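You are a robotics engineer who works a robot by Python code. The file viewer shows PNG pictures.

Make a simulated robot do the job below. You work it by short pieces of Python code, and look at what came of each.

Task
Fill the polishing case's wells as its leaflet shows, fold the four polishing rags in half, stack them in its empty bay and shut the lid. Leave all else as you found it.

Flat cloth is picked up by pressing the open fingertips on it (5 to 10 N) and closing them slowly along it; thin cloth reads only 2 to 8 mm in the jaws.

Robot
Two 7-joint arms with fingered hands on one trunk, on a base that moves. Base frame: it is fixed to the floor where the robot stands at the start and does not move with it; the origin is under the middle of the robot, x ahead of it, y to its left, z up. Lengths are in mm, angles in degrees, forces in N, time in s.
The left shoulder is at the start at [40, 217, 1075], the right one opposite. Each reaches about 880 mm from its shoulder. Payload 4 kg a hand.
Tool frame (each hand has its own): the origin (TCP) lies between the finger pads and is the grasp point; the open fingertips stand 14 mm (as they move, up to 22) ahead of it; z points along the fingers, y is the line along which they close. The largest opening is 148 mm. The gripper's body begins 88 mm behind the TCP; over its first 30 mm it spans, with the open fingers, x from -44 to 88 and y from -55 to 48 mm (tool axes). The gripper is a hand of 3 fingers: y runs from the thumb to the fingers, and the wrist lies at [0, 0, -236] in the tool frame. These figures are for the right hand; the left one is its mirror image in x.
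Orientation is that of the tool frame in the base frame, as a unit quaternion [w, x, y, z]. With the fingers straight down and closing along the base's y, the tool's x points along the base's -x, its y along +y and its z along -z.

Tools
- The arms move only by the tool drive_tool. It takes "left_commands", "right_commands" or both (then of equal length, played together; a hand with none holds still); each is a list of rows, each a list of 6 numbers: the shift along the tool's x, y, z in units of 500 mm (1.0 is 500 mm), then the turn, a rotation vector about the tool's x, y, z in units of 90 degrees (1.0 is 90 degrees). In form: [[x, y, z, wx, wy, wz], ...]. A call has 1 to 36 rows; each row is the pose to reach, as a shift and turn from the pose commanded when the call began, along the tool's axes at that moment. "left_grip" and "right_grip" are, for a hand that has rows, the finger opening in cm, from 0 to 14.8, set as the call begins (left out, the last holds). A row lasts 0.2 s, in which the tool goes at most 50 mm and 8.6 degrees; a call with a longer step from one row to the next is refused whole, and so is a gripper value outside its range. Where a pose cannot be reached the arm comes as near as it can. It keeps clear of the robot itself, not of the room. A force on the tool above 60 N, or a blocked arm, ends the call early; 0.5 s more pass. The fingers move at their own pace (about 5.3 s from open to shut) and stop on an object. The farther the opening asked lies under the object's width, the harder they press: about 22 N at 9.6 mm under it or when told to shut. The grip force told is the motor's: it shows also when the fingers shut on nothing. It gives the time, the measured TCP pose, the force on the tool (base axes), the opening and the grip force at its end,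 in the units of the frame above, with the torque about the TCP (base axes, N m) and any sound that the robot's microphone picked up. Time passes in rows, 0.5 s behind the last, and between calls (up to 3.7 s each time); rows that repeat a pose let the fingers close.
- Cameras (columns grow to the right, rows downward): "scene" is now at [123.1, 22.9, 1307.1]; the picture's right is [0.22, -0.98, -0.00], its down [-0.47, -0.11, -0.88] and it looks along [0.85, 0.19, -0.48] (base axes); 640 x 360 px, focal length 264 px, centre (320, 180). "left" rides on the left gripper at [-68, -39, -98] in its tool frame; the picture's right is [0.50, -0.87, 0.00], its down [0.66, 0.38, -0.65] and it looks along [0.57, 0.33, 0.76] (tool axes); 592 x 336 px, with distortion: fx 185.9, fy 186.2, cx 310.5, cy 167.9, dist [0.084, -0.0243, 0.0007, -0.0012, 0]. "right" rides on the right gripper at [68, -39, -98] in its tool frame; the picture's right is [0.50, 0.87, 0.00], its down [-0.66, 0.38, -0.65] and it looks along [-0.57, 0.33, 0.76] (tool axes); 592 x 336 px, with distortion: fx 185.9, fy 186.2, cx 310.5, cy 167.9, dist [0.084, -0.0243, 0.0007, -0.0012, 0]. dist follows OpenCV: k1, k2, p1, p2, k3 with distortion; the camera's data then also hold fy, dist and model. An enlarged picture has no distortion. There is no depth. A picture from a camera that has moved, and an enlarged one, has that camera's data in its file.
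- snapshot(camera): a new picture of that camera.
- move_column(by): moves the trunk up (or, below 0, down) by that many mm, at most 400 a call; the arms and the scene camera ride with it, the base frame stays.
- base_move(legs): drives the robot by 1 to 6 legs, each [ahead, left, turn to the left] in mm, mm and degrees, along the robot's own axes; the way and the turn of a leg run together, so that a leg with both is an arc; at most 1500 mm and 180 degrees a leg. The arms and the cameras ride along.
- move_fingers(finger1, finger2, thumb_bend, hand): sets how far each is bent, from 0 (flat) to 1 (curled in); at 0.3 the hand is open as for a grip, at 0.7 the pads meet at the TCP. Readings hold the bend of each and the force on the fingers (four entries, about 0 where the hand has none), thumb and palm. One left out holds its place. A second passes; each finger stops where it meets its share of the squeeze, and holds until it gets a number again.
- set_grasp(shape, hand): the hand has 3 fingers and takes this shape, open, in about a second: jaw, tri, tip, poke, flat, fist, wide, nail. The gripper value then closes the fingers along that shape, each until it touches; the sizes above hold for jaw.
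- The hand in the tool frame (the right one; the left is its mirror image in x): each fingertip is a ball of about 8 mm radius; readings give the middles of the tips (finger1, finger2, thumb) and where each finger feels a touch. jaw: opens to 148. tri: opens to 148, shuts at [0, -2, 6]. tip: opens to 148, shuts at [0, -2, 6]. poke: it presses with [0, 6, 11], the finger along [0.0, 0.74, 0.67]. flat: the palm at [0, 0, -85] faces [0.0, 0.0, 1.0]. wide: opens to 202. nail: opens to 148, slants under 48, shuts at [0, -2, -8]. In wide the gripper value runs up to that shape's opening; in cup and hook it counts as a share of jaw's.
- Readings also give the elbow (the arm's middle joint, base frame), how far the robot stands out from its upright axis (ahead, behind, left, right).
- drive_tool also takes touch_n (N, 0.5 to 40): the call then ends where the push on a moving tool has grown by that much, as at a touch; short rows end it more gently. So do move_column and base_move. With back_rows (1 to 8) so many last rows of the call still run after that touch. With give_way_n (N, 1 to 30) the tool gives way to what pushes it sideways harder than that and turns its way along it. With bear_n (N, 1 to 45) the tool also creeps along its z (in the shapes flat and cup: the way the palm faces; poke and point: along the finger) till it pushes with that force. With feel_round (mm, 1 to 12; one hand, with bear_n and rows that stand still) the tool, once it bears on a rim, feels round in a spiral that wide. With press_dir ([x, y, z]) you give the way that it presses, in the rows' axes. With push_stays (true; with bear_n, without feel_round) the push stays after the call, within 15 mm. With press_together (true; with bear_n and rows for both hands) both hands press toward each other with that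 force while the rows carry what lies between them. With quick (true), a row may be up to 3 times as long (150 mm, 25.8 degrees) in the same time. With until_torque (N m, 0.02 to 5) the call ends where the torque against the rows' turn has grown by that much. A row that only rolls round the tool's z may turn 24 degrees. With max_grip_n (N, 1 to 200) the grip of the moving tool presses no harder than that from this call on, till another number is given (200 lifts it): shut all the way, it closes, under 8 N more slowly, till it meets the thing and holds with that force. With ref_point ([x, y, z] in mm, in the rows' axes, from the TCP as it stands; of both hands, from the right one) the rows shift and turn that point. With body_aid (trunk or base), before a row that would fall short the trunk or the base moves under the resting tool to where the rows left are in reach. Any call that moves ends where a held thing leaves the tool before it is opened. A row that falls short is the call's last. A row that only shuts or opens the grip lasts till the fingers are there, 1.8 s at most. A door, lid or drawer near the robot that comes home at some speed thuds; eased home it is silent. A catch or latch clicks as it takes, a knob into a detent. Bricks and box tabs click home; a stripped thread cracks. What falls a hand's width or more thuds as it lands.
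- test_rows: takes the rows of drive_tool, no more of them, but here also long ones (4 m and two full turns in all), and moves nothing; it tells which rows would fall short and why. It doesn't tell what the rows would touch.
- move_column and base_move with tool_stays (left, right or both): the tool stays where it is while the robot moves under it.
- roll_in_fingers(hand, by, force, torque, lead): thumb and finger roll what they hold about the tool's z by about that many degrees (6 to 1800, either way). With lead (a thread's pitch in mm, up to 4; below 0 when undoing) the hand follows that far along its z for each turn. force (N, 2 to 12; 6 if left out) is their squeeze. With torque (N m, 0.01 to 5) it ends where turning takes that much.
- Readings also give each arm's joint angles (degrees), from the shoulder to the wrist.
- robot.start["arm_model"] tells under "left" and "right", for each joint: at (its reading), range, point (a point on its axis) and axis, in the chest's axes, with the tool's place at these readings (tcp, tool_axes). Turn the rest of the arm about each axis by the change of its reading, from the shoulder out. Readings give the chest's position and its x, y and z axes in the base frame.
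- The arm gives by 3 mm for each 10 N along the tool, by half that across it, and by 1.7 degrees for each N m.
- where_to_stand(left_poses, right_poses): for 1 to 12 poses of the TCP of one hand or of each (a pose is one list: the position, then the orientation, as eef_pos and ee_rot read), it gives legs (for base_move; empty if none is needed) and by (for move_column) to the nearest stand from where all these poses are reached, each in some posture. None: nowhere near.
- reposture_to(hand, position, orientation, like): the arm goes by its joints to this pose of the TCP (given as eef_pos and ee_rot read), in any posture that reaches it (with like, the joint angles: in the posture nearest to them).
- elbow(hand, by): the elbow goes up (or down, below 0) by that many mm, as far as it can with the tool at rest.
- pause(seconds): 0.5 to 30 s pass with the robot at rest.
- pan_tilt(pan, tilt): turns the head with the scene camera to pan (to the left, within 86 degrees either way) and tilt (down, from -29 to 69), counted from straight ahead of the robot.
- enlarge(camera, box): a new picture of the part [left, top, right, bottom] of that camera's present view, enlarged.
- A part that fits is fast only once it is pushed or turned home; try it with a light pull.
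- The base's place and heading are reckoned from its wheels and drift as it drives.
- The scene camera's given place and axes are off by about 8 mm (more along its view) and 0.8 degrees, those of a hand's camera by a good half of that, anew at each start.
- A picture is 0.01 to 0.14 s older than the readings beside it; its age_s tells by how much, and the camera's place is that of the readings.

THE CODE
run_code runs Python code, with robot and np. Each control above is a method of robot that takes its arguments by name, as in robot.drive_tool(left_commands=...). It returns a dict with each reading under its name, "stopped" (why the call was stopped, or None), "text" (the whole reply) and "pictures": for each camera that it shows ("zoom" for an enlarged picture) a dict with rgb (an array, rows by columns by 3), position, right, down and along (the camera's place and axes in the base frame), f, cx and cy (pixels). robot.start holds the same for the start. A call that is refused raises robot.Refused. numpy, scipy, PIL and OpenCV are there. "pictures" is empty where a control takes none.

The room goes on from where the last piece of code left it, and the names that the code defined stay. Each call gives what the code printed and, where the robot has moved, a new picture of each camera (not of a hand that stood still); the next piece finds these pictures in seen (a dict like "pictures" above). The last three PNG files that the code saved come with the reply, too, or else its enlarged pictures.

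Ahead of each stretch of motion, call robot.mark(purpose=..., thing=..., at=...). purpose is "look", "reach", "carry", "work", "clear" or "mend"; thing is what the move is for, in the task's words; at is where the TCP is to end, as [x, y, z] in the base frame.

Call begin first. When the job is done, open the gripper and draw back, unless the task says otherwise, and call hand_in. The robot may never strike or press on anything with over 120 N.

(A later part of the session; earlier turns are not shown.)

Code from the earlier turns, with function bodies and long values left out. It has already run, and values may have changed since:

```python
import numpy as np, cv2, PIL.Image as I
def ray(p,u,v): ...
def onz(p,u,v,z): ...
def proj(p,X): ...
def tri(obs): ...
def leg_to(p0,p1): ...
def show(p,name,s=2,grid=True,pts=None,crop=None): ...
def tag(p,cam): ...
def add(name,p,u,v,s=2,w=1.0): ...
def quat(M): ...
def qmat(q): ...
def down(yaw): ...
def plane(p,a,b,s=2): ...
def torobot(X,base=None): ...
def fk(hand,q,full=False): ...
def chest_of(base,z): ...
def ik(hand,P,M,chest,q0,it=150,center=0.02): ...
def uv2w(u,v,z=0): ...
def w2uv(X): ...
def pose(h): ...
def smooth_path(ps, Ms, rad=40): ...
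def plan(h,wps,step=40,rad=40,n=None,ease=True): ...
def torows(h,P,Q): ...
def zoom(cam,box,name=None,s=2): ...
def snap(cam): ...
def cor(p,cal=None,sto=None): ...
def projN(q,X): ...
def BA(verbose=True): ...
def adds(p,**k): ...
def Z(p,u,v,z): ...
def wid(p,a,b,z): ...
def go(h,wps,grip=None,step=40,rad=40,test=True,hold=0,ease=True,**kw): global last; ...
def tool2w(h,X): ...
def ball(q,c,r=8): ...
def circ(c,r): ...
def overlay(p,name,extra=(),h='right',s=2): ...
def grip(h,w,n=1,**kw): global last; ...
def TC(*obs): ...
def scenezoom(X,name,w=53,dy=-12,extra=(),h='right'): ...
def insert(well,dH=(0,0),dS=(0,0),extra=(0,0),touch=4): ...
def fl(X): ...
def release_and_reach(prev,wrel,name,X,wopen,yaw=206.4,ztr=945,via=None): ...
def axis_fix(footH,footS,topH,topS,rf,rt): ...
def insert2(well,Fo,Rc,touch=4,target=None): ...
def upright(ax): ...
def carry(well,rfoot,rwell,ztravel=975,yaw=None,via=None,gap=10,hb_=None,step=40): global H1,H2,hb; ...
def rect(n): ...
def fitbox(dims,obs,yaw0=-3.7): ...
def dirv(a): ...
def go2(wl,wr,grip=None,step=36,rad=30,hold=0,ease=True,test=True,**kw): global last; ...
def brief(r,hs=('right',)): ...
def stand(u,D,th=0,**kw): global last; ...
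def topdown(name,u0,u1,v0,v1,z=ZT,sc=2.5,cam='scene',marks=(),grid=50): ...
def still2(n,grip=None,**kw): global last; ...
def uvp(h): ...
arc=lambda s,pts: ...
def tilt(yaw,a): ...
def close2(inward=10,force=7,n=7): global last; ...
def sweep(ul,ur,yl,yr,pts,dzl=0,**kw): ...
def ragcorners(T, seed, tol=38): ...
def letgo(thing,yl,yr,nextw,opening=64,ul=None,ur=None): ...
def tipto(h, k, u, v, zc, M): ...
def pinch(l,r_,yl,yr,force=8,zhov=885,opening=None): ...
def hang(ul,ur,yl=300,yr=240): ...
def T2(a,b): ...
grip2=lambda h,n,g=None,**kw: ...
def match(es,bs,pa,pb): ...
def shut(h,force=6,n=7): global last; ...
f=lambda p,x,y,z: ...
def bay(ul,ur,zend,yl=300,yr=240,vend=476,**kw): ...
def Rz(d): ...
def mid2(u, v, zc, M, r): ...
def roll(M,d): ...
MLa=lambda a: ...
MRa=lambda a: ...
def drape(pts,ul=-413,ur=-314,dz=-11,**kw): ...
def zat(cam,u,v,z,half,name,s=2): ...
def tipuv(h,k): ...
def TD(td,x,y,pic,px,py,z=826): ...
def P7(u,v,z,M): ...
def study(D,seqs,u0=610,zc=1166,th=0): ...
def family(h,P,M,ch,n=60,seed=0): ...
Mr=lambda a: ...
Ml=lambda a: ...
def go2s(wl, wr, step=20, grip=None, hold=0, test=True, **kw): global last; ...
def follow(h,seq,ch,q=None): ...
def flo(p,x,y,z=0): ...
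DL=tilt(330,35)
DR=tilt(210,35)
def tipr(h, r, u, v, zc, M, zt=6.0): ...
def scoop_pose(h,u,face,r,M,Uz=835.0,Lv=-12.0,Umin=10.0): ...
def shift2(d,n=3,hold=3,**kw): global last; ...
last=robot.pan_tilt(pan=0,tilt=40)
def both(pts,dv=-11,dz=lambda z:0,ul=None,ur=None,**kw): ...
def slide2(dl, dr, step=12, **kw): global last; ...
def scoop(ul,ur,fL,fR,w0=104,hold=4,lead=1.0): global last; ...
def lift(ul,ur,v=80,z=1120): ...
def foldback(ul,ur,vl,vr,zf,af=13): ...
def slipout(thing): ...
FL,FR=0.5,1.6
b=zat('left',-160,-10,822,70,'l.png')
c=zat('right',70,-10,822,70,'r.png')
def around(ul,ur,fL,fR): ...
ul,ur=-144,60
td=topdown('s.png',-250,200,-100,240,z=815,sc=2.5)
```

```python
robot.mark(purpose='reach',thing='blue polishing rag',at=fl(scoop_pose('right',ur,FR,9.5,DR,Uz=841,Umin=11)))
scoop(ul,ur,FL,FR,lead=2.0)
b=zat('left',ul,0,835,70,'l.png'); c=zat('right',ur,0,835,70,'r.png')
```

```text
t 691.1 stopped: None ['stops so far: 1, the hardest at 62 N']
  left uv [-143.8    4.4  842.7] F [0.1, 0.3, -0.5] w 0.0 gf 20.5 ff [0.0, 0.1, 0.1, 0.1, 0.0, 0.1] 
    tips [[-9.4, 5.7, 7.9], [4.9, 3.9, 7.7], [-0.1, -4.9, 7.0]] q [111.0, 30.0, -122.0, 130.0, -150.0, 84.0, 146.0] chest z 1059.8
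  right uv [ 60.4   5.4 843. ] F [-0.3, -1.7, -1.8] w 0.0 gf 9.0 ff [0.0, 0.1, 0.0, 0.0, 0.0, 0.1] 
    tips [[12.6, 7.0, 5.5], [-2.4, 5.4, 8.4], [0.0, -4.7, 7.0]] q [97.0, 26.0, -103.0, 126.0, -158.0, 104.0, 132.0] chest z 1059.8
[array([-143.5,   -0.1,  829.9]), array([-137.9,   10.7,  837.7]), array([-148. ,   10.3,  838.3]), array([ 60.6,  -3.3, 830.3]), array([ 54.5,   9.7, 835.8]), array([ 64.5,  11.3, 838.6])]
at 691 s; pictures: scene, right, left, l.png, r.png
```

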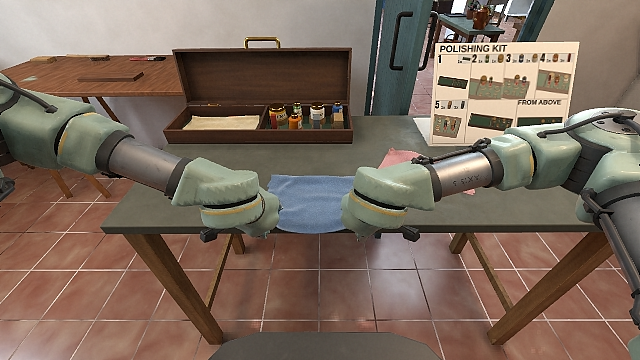

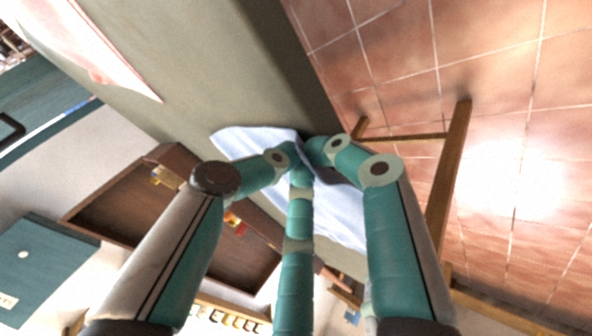

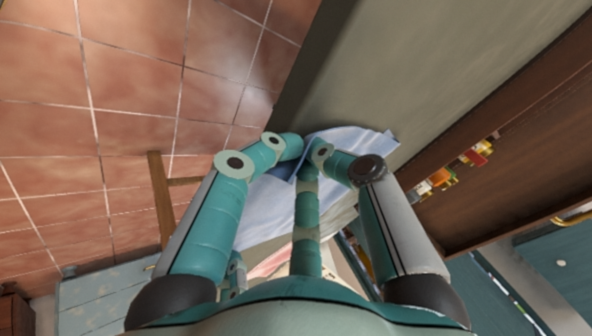

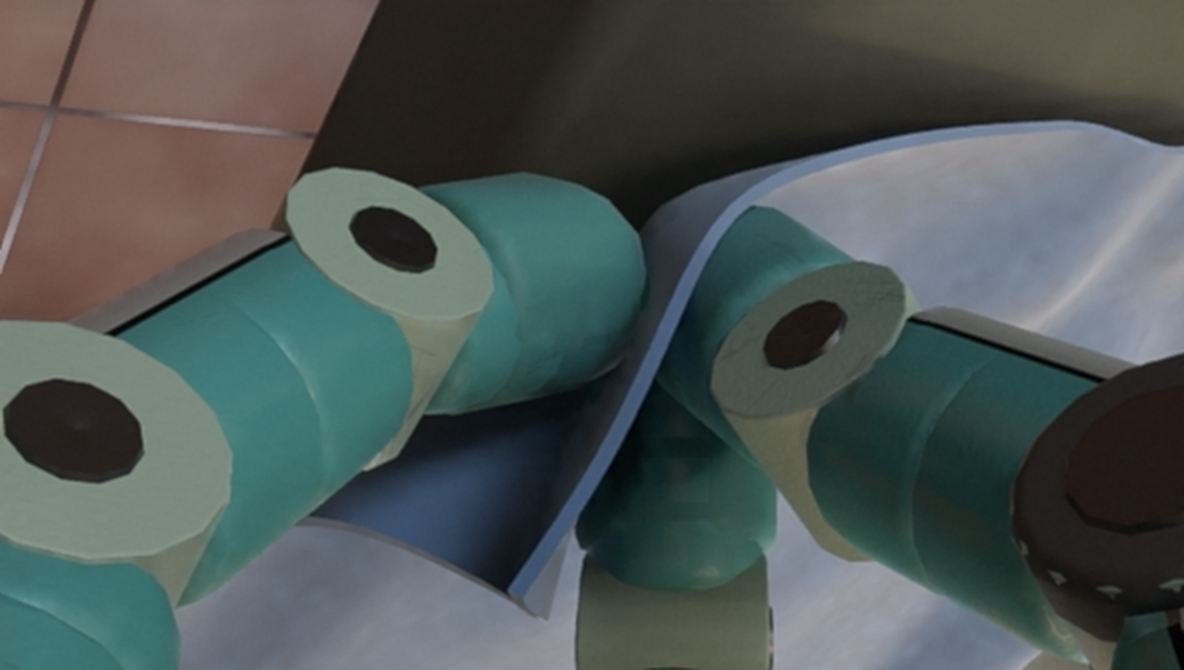

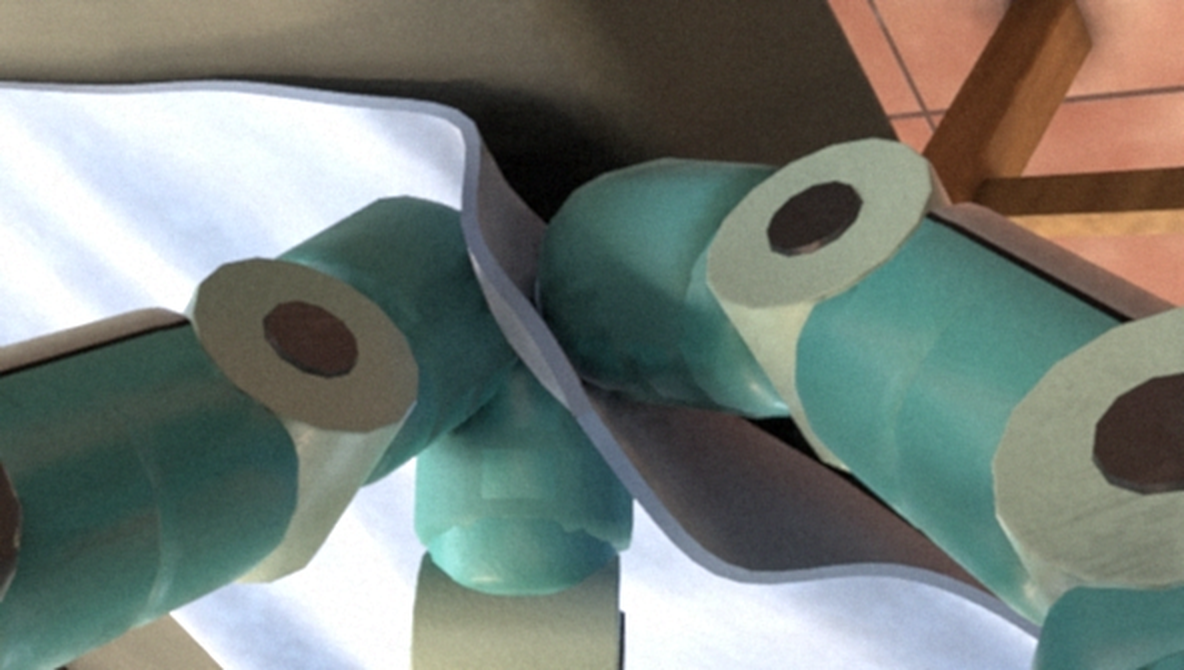

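```python
robot.mark(purpose='carry',thing='blue polishing rag',at=fl(uv2w(26,80,1120)))
lift(-172,26)
```

```text
t 694.2 stopped: None ['stops so far: 1, the hardest at 62 N']
  left uv [-172.4   80.6 1120.4] F [0.4, 0.0, -0.8] w 0.0 gf 19.9 ff [0.0, 0.0, 0.0, 0.1, 0.0, 0.1] 
    tips [[-9.4, 5.7, 7.9], [4.9, 3.9, 7.7], [-0.1, -4.9, 7.0]] q [135.0, 27.0, -112.0, 85.0, -100.0, 96.0, 82.0] chest z 1059.7
  right uv [  25.4   78.8 1120.3] F [0.0, -1.0, -1.3] w 0.0 gf 9.0 ff [0.0, 0.1, 0.1, 0.0, 0.0, 0.0] 
    tips [[12.6, 7.0, 5.5], [-2.0, 5.5, 7.7], [0.0, -4.7, 7.0]] q [123.0, 14.0, -90.0, 78.0, -121.0, 113.0, 89.0] chest z 1059.7
at 695 s; pictures: scene, right, left
```

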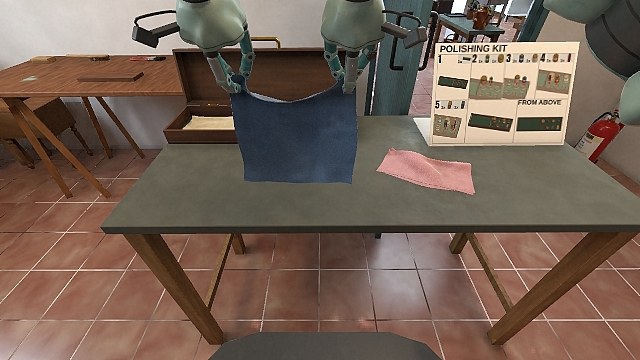

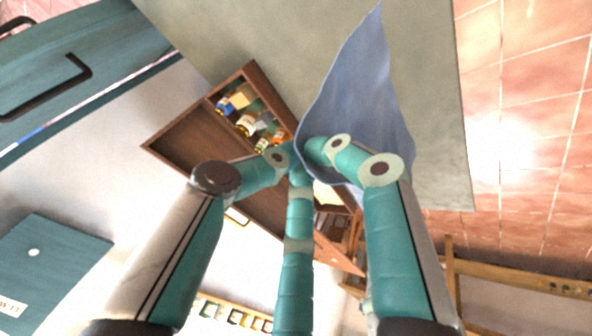

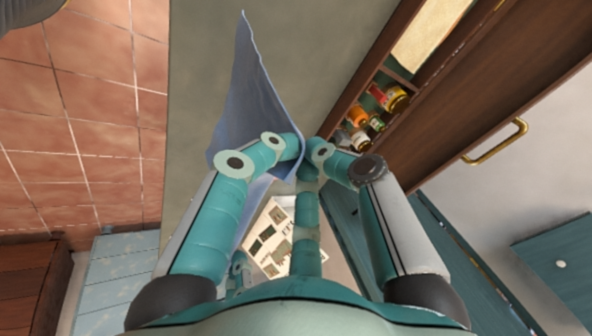

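```python
robot.mark(purpose='carry',thing='blue polishing rag',at=fl(uv2w(-276,310,1120)))
stand(-298,266,th=2.0)
brief(last,('left','right'))
a=snap('scene'); b=snap('left'); c=snap('right')
for p,n in ((a,'s.png'),(b,'l.png'),(c,'r.png')):
    I.fromarray(p['rgb']).resize((p['rgb'].shape[1]*2,p['rgb'].shape[0]*2),I.LANCZOS).save(n)
```

```text
base None [-299.4 -265.6] heading off 1.8
t 698.6 stopped: None ['stops so far: 1, the hardest at 62 N']
  left uv [-474.5  304.4 1120.6] F [-0.6, 0.1, -0.4] w 0.0 gf 19.9 ff [0.0, 0.0, 0.1, 0.0, 0.1, 0.1] 
    tips [[-9.4, 5.7, 7.9], [4.9, 3.9, 7.7], [-0.1, -4.9, 7.0]] q [136.0, 27.0, -112.0, 86.0, -100.0, 96.0, 82.0] chest z 1059.8
  right uv [-276.8  309.9 1120.7] F [-0.4, -1.1, -1.4] w 0.0 gf 9.3 ff [0.0, 0.0, 0.0, 0.0, 0.0, 0.0] 
    tips [[12.6, 7.0, 5.5], [-2.0, 5.5, 7.7], [0.0, -4.7, 7.0]] q [123.0, 14.0, -90.0, 78.0, -121.0, 114.0, 88.0] chest z 1059.8
at 701 s; pictures: scene, right, left, s.png, l.png, r.png
```

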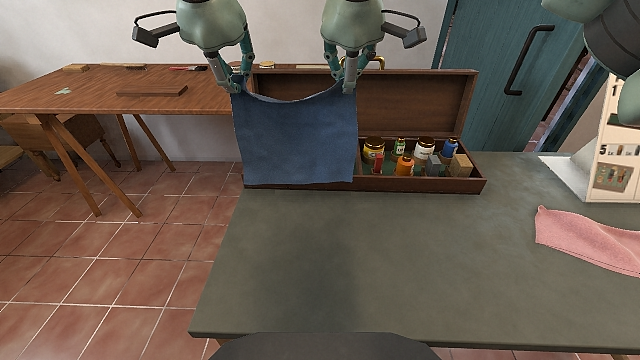

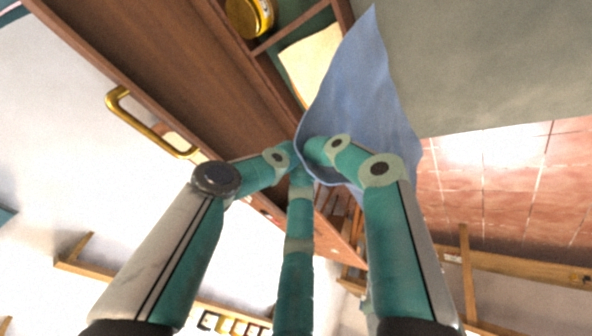

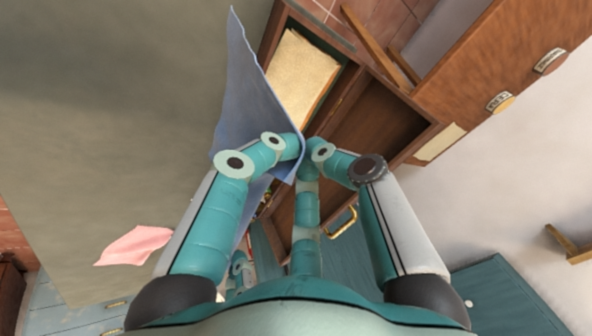

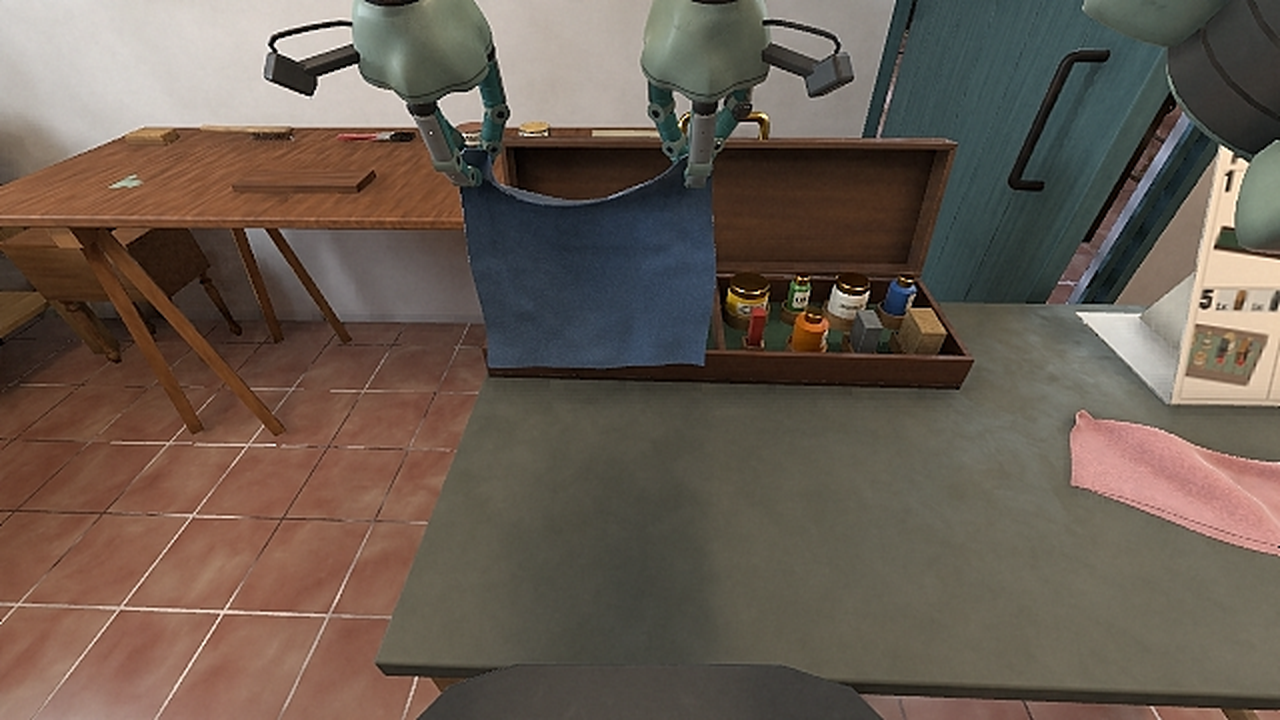

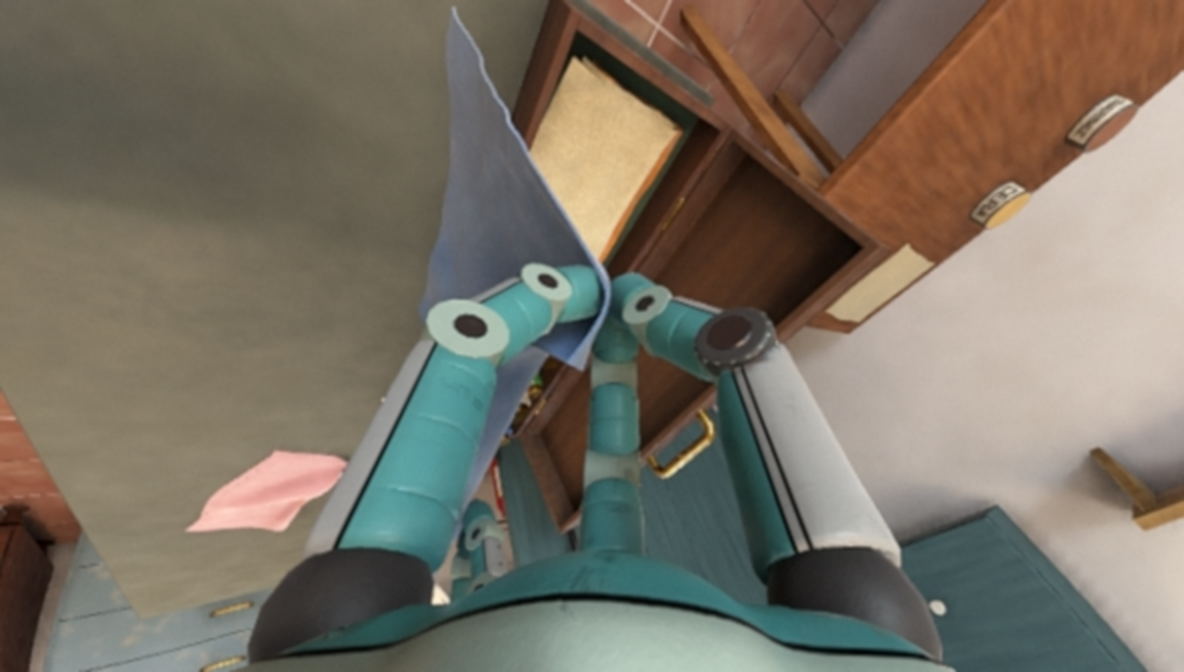

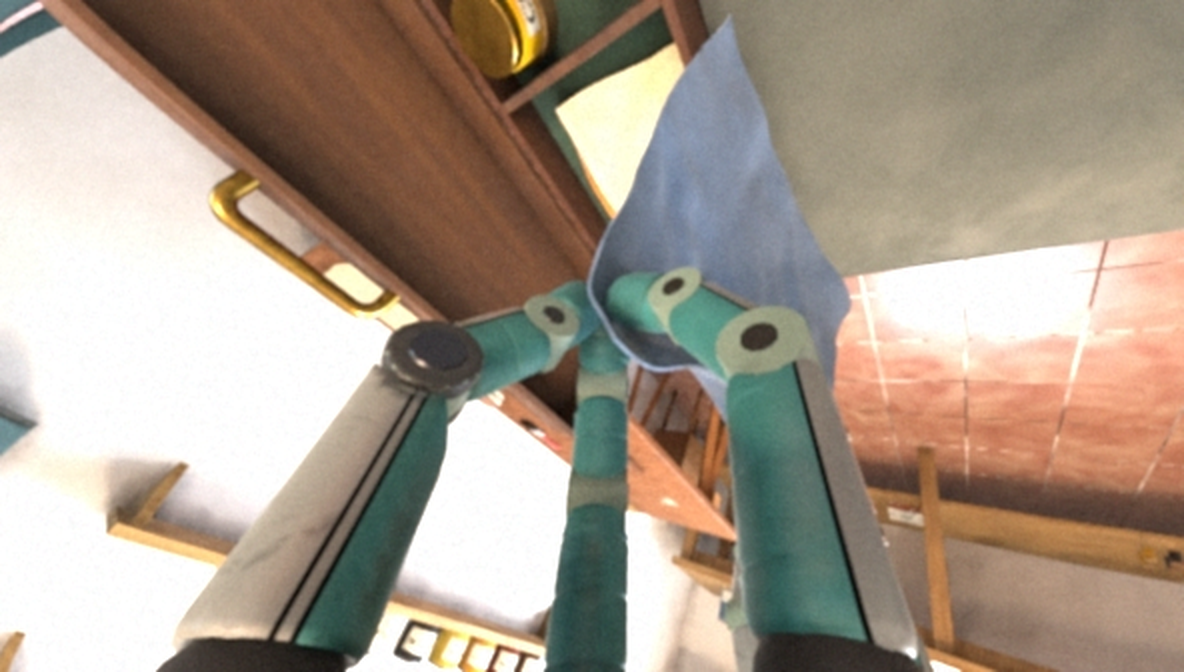

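```python
print('blue bottom',T2((b,453,7),(a,488,366)),T2((c,730,14),(a,704,364)))
print('rim L',f(b,577,32,867),f(b,720,130,867),'rim R',f(c,662,5,867),f(c,508,113,867))
print('cream',f(b,574,56,838),f(b,586,57,836),f(b,683,130,846),f(c,556,110,846),f(c,675,42,838))
print('case front right',f(a,974,361,867),f(a,960,388,819.4),f(a,490,378,819.4))
b2=zat('left',-500,400,850,60,'l.png'); c2=zat('right',-260,400,850,70,'r.png')
```

```text
blue bottom (array([-497.1,  276.6,  900.7]), ([0.6, 0.6],)) (array([-255.1,  311.8,  880.3]), ([1.1, 1.1],))
rim L [-519.3  358.9  867. ] [-519.3  526.3  867. ] rim R [-233.   354.1  867. ] [-230.9  523.7  867. ]
cream [-502.6  374.8  838. ] [-506.4  385.2  836. ] [-500.2  502.7  846. ] [-251.5  489.5  846. ] [-258.1  365.7  838. ]
case front right [ 72.9 341.8 867. ] [ 75.5 344.8 819.4] [-528.4  345.6  819.4]
at 701 s; pictures: l.png, r.png
```

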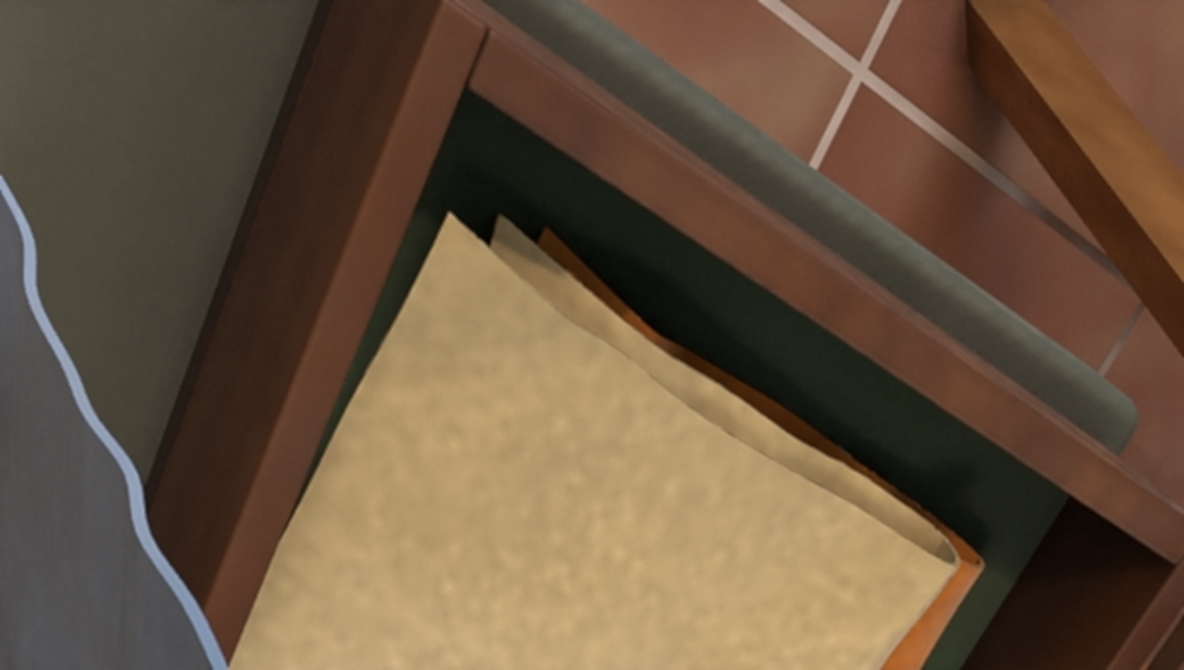

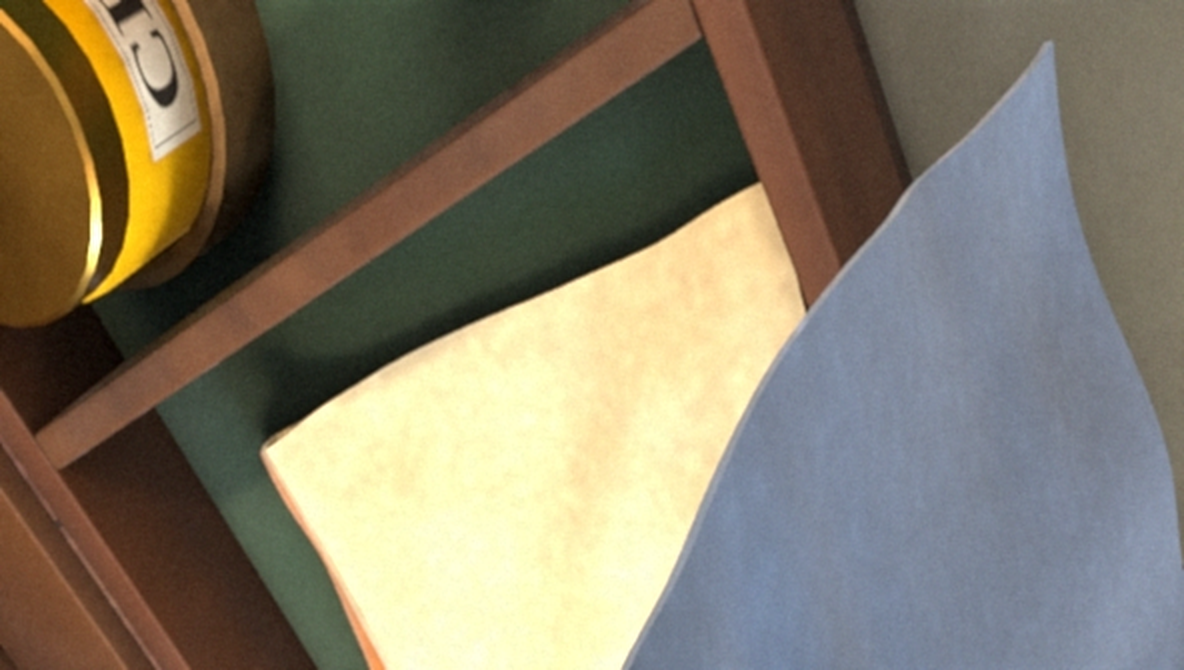

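```python
a=zoom('scene',[220,120,400,221],'s.png'); b=zoom('left',[170,0,310,79],'l.png'); c=zoom('right',[300,0,440,79],'r.png')
```

```text
at 701 s; pictures: s.png, l.png, r.png
```

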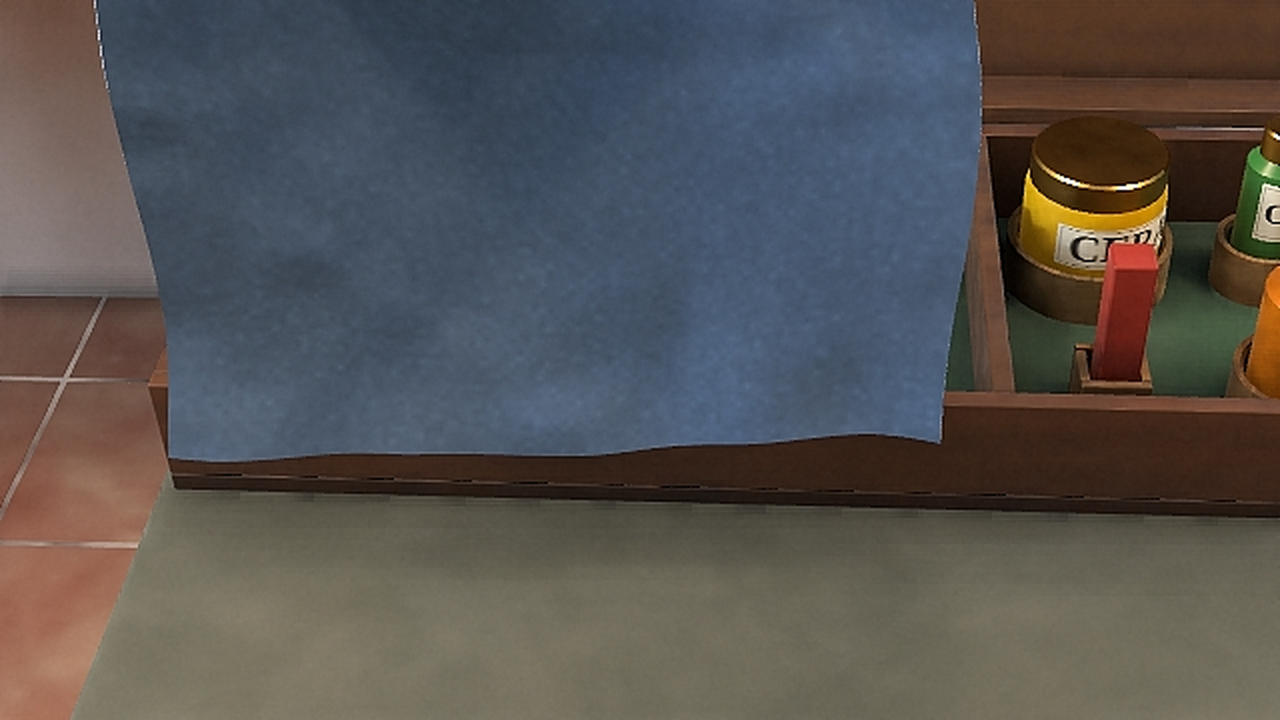

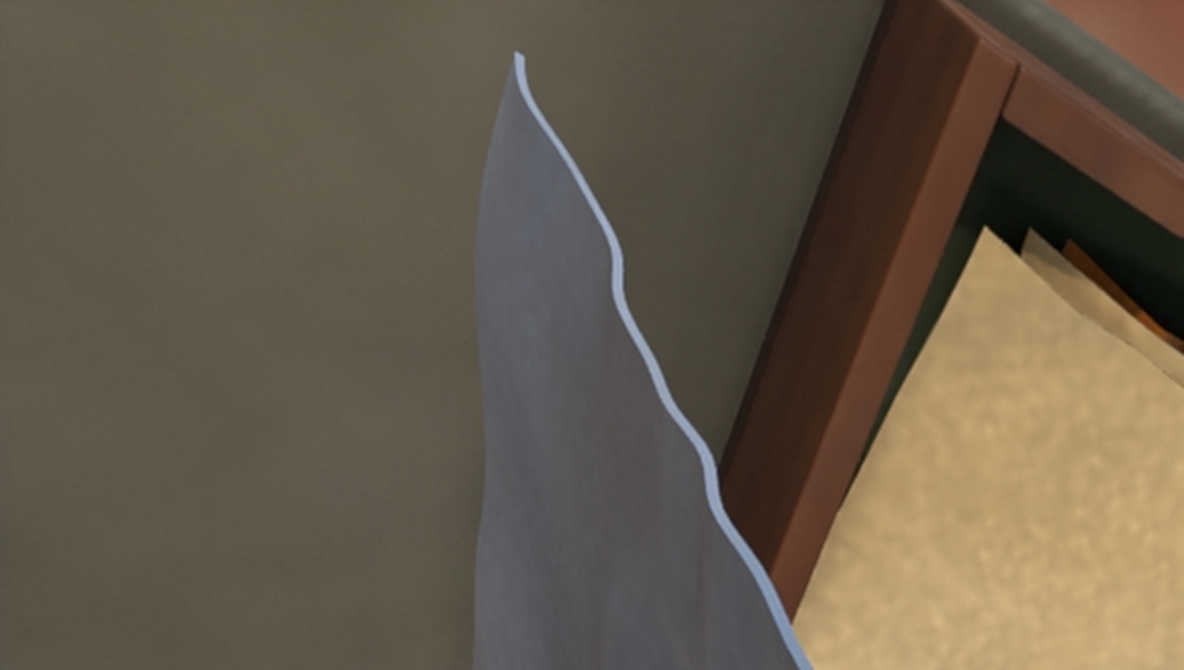

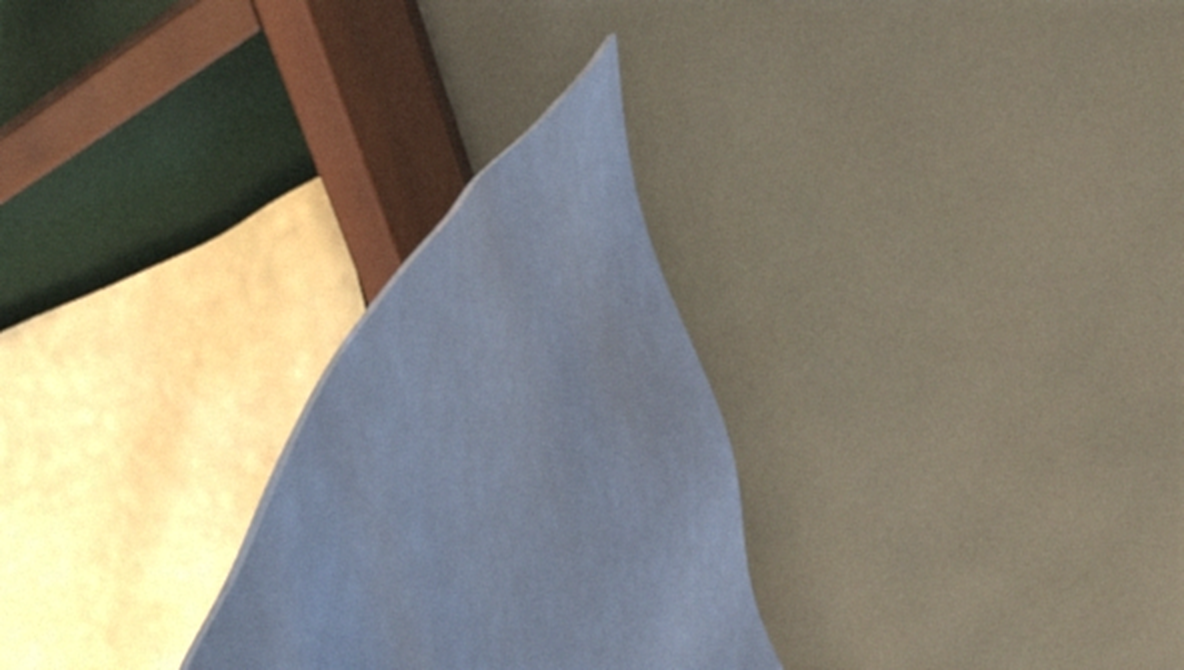

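```python
print('blue bottom',T2((b,517,53),(a,168,457)),T2((c,613,36),(a,941,443)))
print(uvp('left'),uvp('right'))
```

```text
blue bottom (array([-498.4,  280.8,  894.9]), ([1.4, 1.4],)) (array([-255.1,  300.6,  889.3]), ([0.7, 0.7],))
[-474.5  304.4 1120.6] [-276.8  309.9 1120.7]
at 701 s; pictures: none, as the robot has not moved
```

```python
UL,UR=-477.5,-280
robot.mark(purpose='carry',thing='blue polishing rag',at=fl(uv2w(UR,499,956)))
pl=[(366,1121,25),(393,1101,25),(399,1069,25),(409,1057,25),(444,1024,27),(480,984,30),(505,953,32)]
pr=[(354,1122,25),(380,1105,25),(386,1074,25),(397,1062,25),(434,1028,27),(472,988,30),(499,956,32)]
go2s([(uv2w(UL,v,z),tilt(328,a_)) for v,z,a_ in pl],[(uv2w(UR,v,z),tilt(208,a_)) for v,z,a_ in pr],step=15)
b=zat('left',-490,400,845,90,'l.png'); c=zat('right',-265,400,845,90,'r.png'); a=zat('scene',-378,420,880,80,'s.png')
```

```text
t 706.9 stopped: None ['stops so far: 1, the hardest at 62 N']
  left uv [-477.9  505.7  952.4] F [0.0, 0.0, -0.1] w 0.0 gf 20.0 ff [0.0, 0.1, 0.0, 0.0, 0.1, 0.1] 
    tips [[-9.4, 5.7, 7.9], [4.9, 3.9, 7.7], [-0.1, -4.9, 7.0]] q [106.0, 13.0, -111.0, 45.0, -103.0, 72.0, 70.0] chest z 1059.8
  right uv [-280.2  499.6  956.1] F [0.3, -1.4, -1.1] w 0.0 gf 9.9 ff [0.0, 0.0, 0.1, 0.0, 0.0, 0.0] 
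    tips [[12.6, 7.0, 5.5], [-2.0, 5.5, 7.7], [0.0, -4.7, 7.0]] q [100.0, 0.0, -93.0, 38.0, -127.0, 85.0, 80.0] chest z 1059.8
at 707 s; pictures: scene, right, left, l.png, r.png, s.png
```

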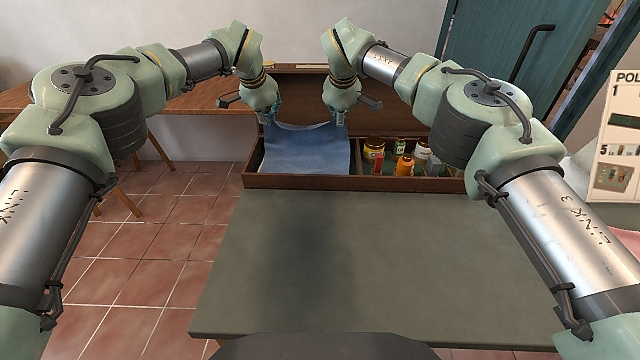

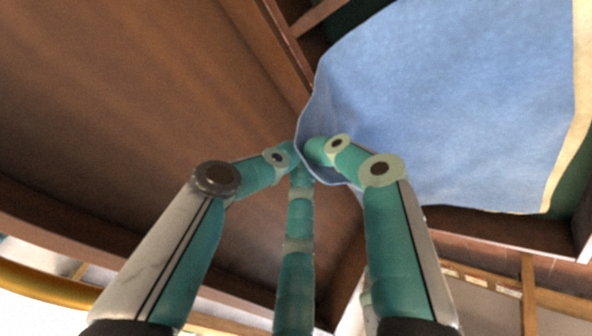

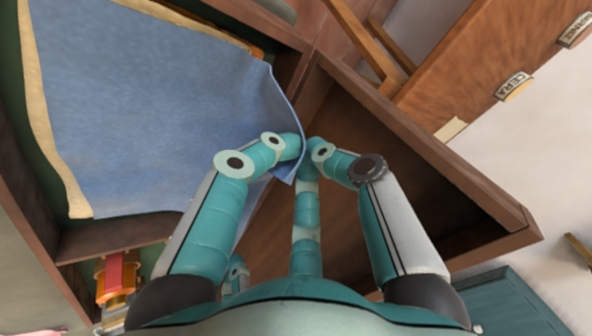

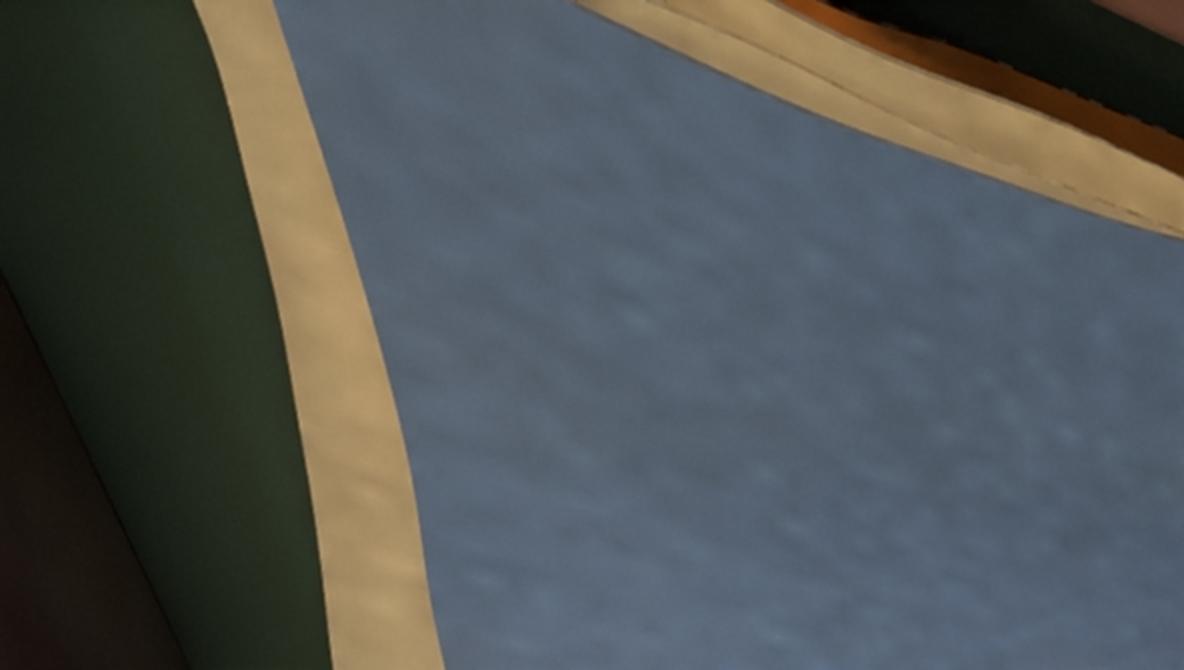

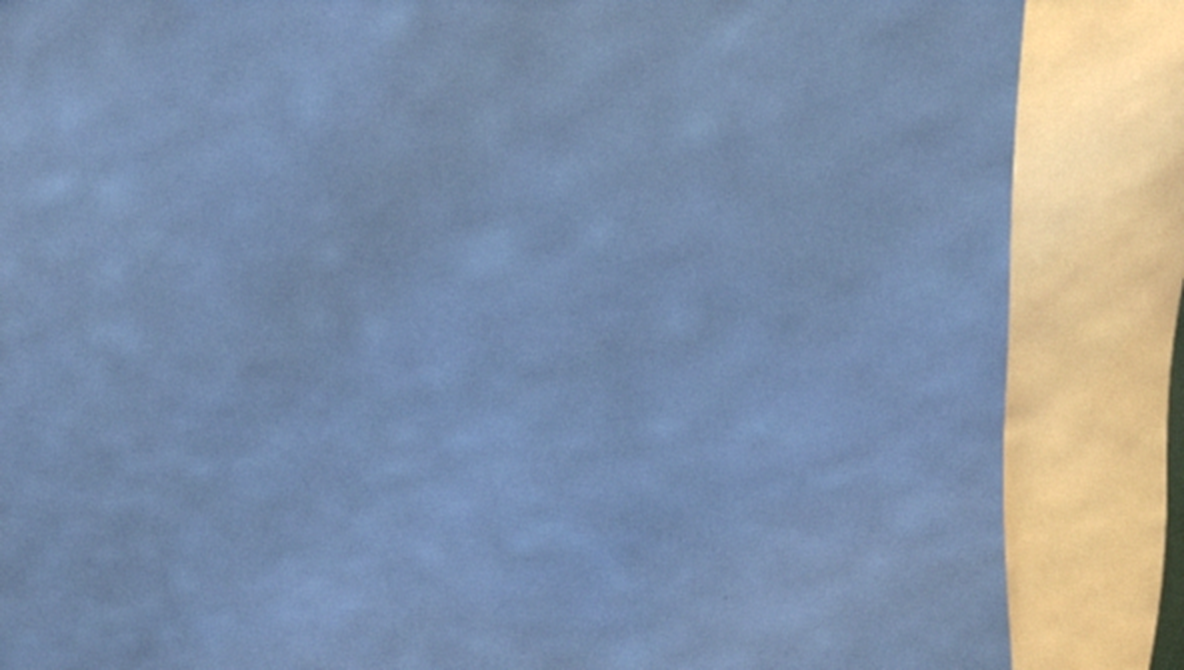

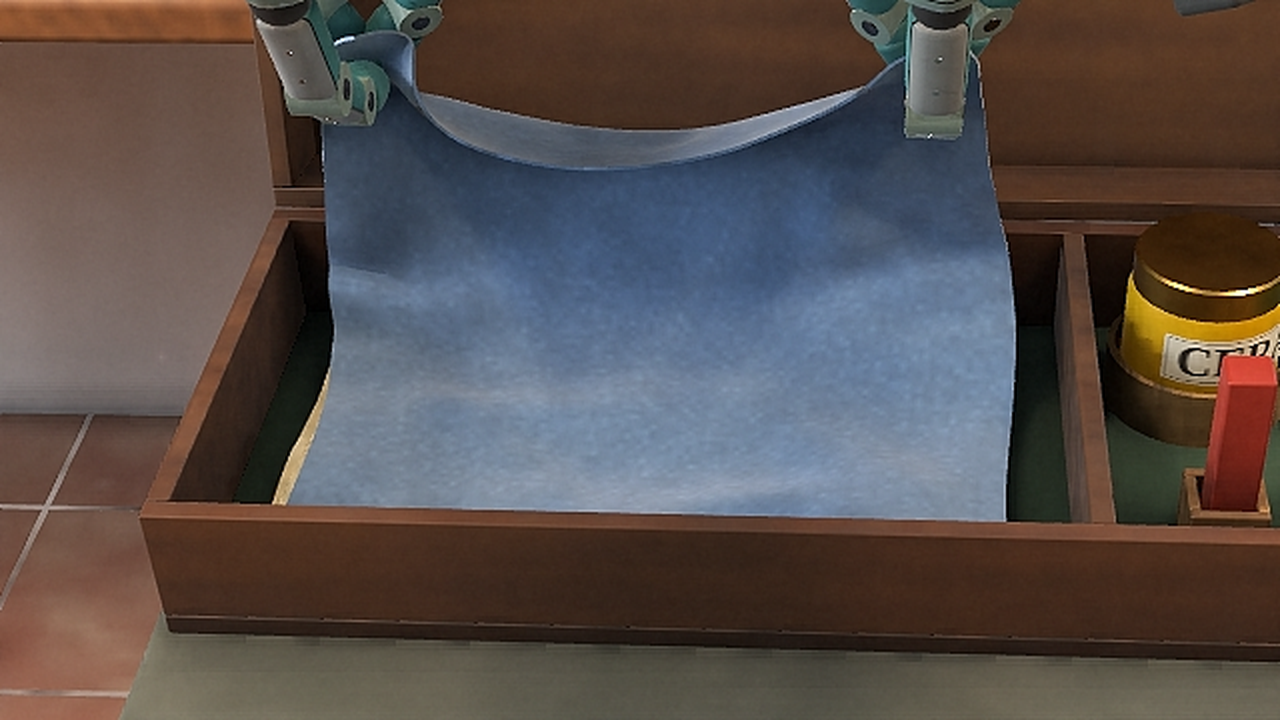

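```python
for z in (838,842):
    print(z,'L edge',f(b,275,0,z),f(b,443,668,z),'cream',f(b,195,0,z),f(b,330,668,z),'side',f(b,578,2,z),f(b,1184,240,z))
    print(z,'R edge',f(c,1025,0,z),f(c,1012,668,z),'cream',f(c,1150,668,z))
b=snap('left'); c=snap('right')
print('far corners', f(b,92*2,218*2,840), f(c,540*2,212*2,840), 'cream', f(b,68*2,218*2,838), f(c,547*2,212*2,838))
```

```text
838 L edge [-486.3  381.8  838. ] [-416.6  378.5  838. ] cream [-484.1  377.3  838. ] [-414.8  369.9  838. ] side [-495.1  400.5  838. ] [-493.8  449.3  838. ]
838 R edge [-288.2  383.9  838. ] [-354.4  376.4  838. ] cream [-356.8  367.6  838. ]
842 L edge [-487.7  382.7  842. ] [-419.6  379.5  842. ] cream [-485.6  378.3  842. ] [-417.8  371.1  842. ] side [-496.3  400.9  842. ] [-495.1  448.7  842. ]
842 R edge [-286.6  384.5  842. ] [-351.2  377.2  842. ] cream [-353.6  368.6  842. ]
far corners [-266.5  383.5  840. ] [-489.5  382.1  840. ] cream [-270.   367.1  838. ] [-491.3  377.3  838. ]
at 707 s; pictures: none, as the robot has not moved
```

```python
robot.mark(purpose='work',thing='blue polishing rag',at=fl(uv2w(-278,423,865)))
foldback(-480,-278,425,423,865)
b=zat('left',-490,400,850,90,'l.png'); c=zat('right',-265,400,850,90,'r.png'); a=zat('scene',-378,420,880,80,'s.png')
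```

```text
t 710.1 stopped: None ['stops so far: 1, the hardest at 62 N']
  left uv [-479.8  424.8  864.8] F [-0.1, 0.2, 0.3] w 0.0 gf 19.9 ff [0.0, 0.0, 0.0, 0.1, 0.0, 0.0] 
    tips [[-9.4, 5.7, 7.9], [4.9, 3.9, 7.7], [-0.1, -4.9, 7.0]] q [103.0, 16.0, -114.0, 54.0, -100.0, 83.0, 68.0] chest z 1059.8
  right uv [-277.8  422.4  864.7] F [-0.1, -0.1, -0.9] w 0.0 gf 8.7 ff [0.1, 0.1, 0.0, 0.1, 0.0, 0.0] 
    tips [[12.6, 7.0, 5.5], [-2.0, 5.5, 7.7], [0.0, -4.7, 7.0]] q [96.0, 3.0, -96.0, 46.0, -121.0, 97.0, 78.0] chest z 1059.8
at 710 s; pictures: scene, right, left, l.png, r.png, s.png
```

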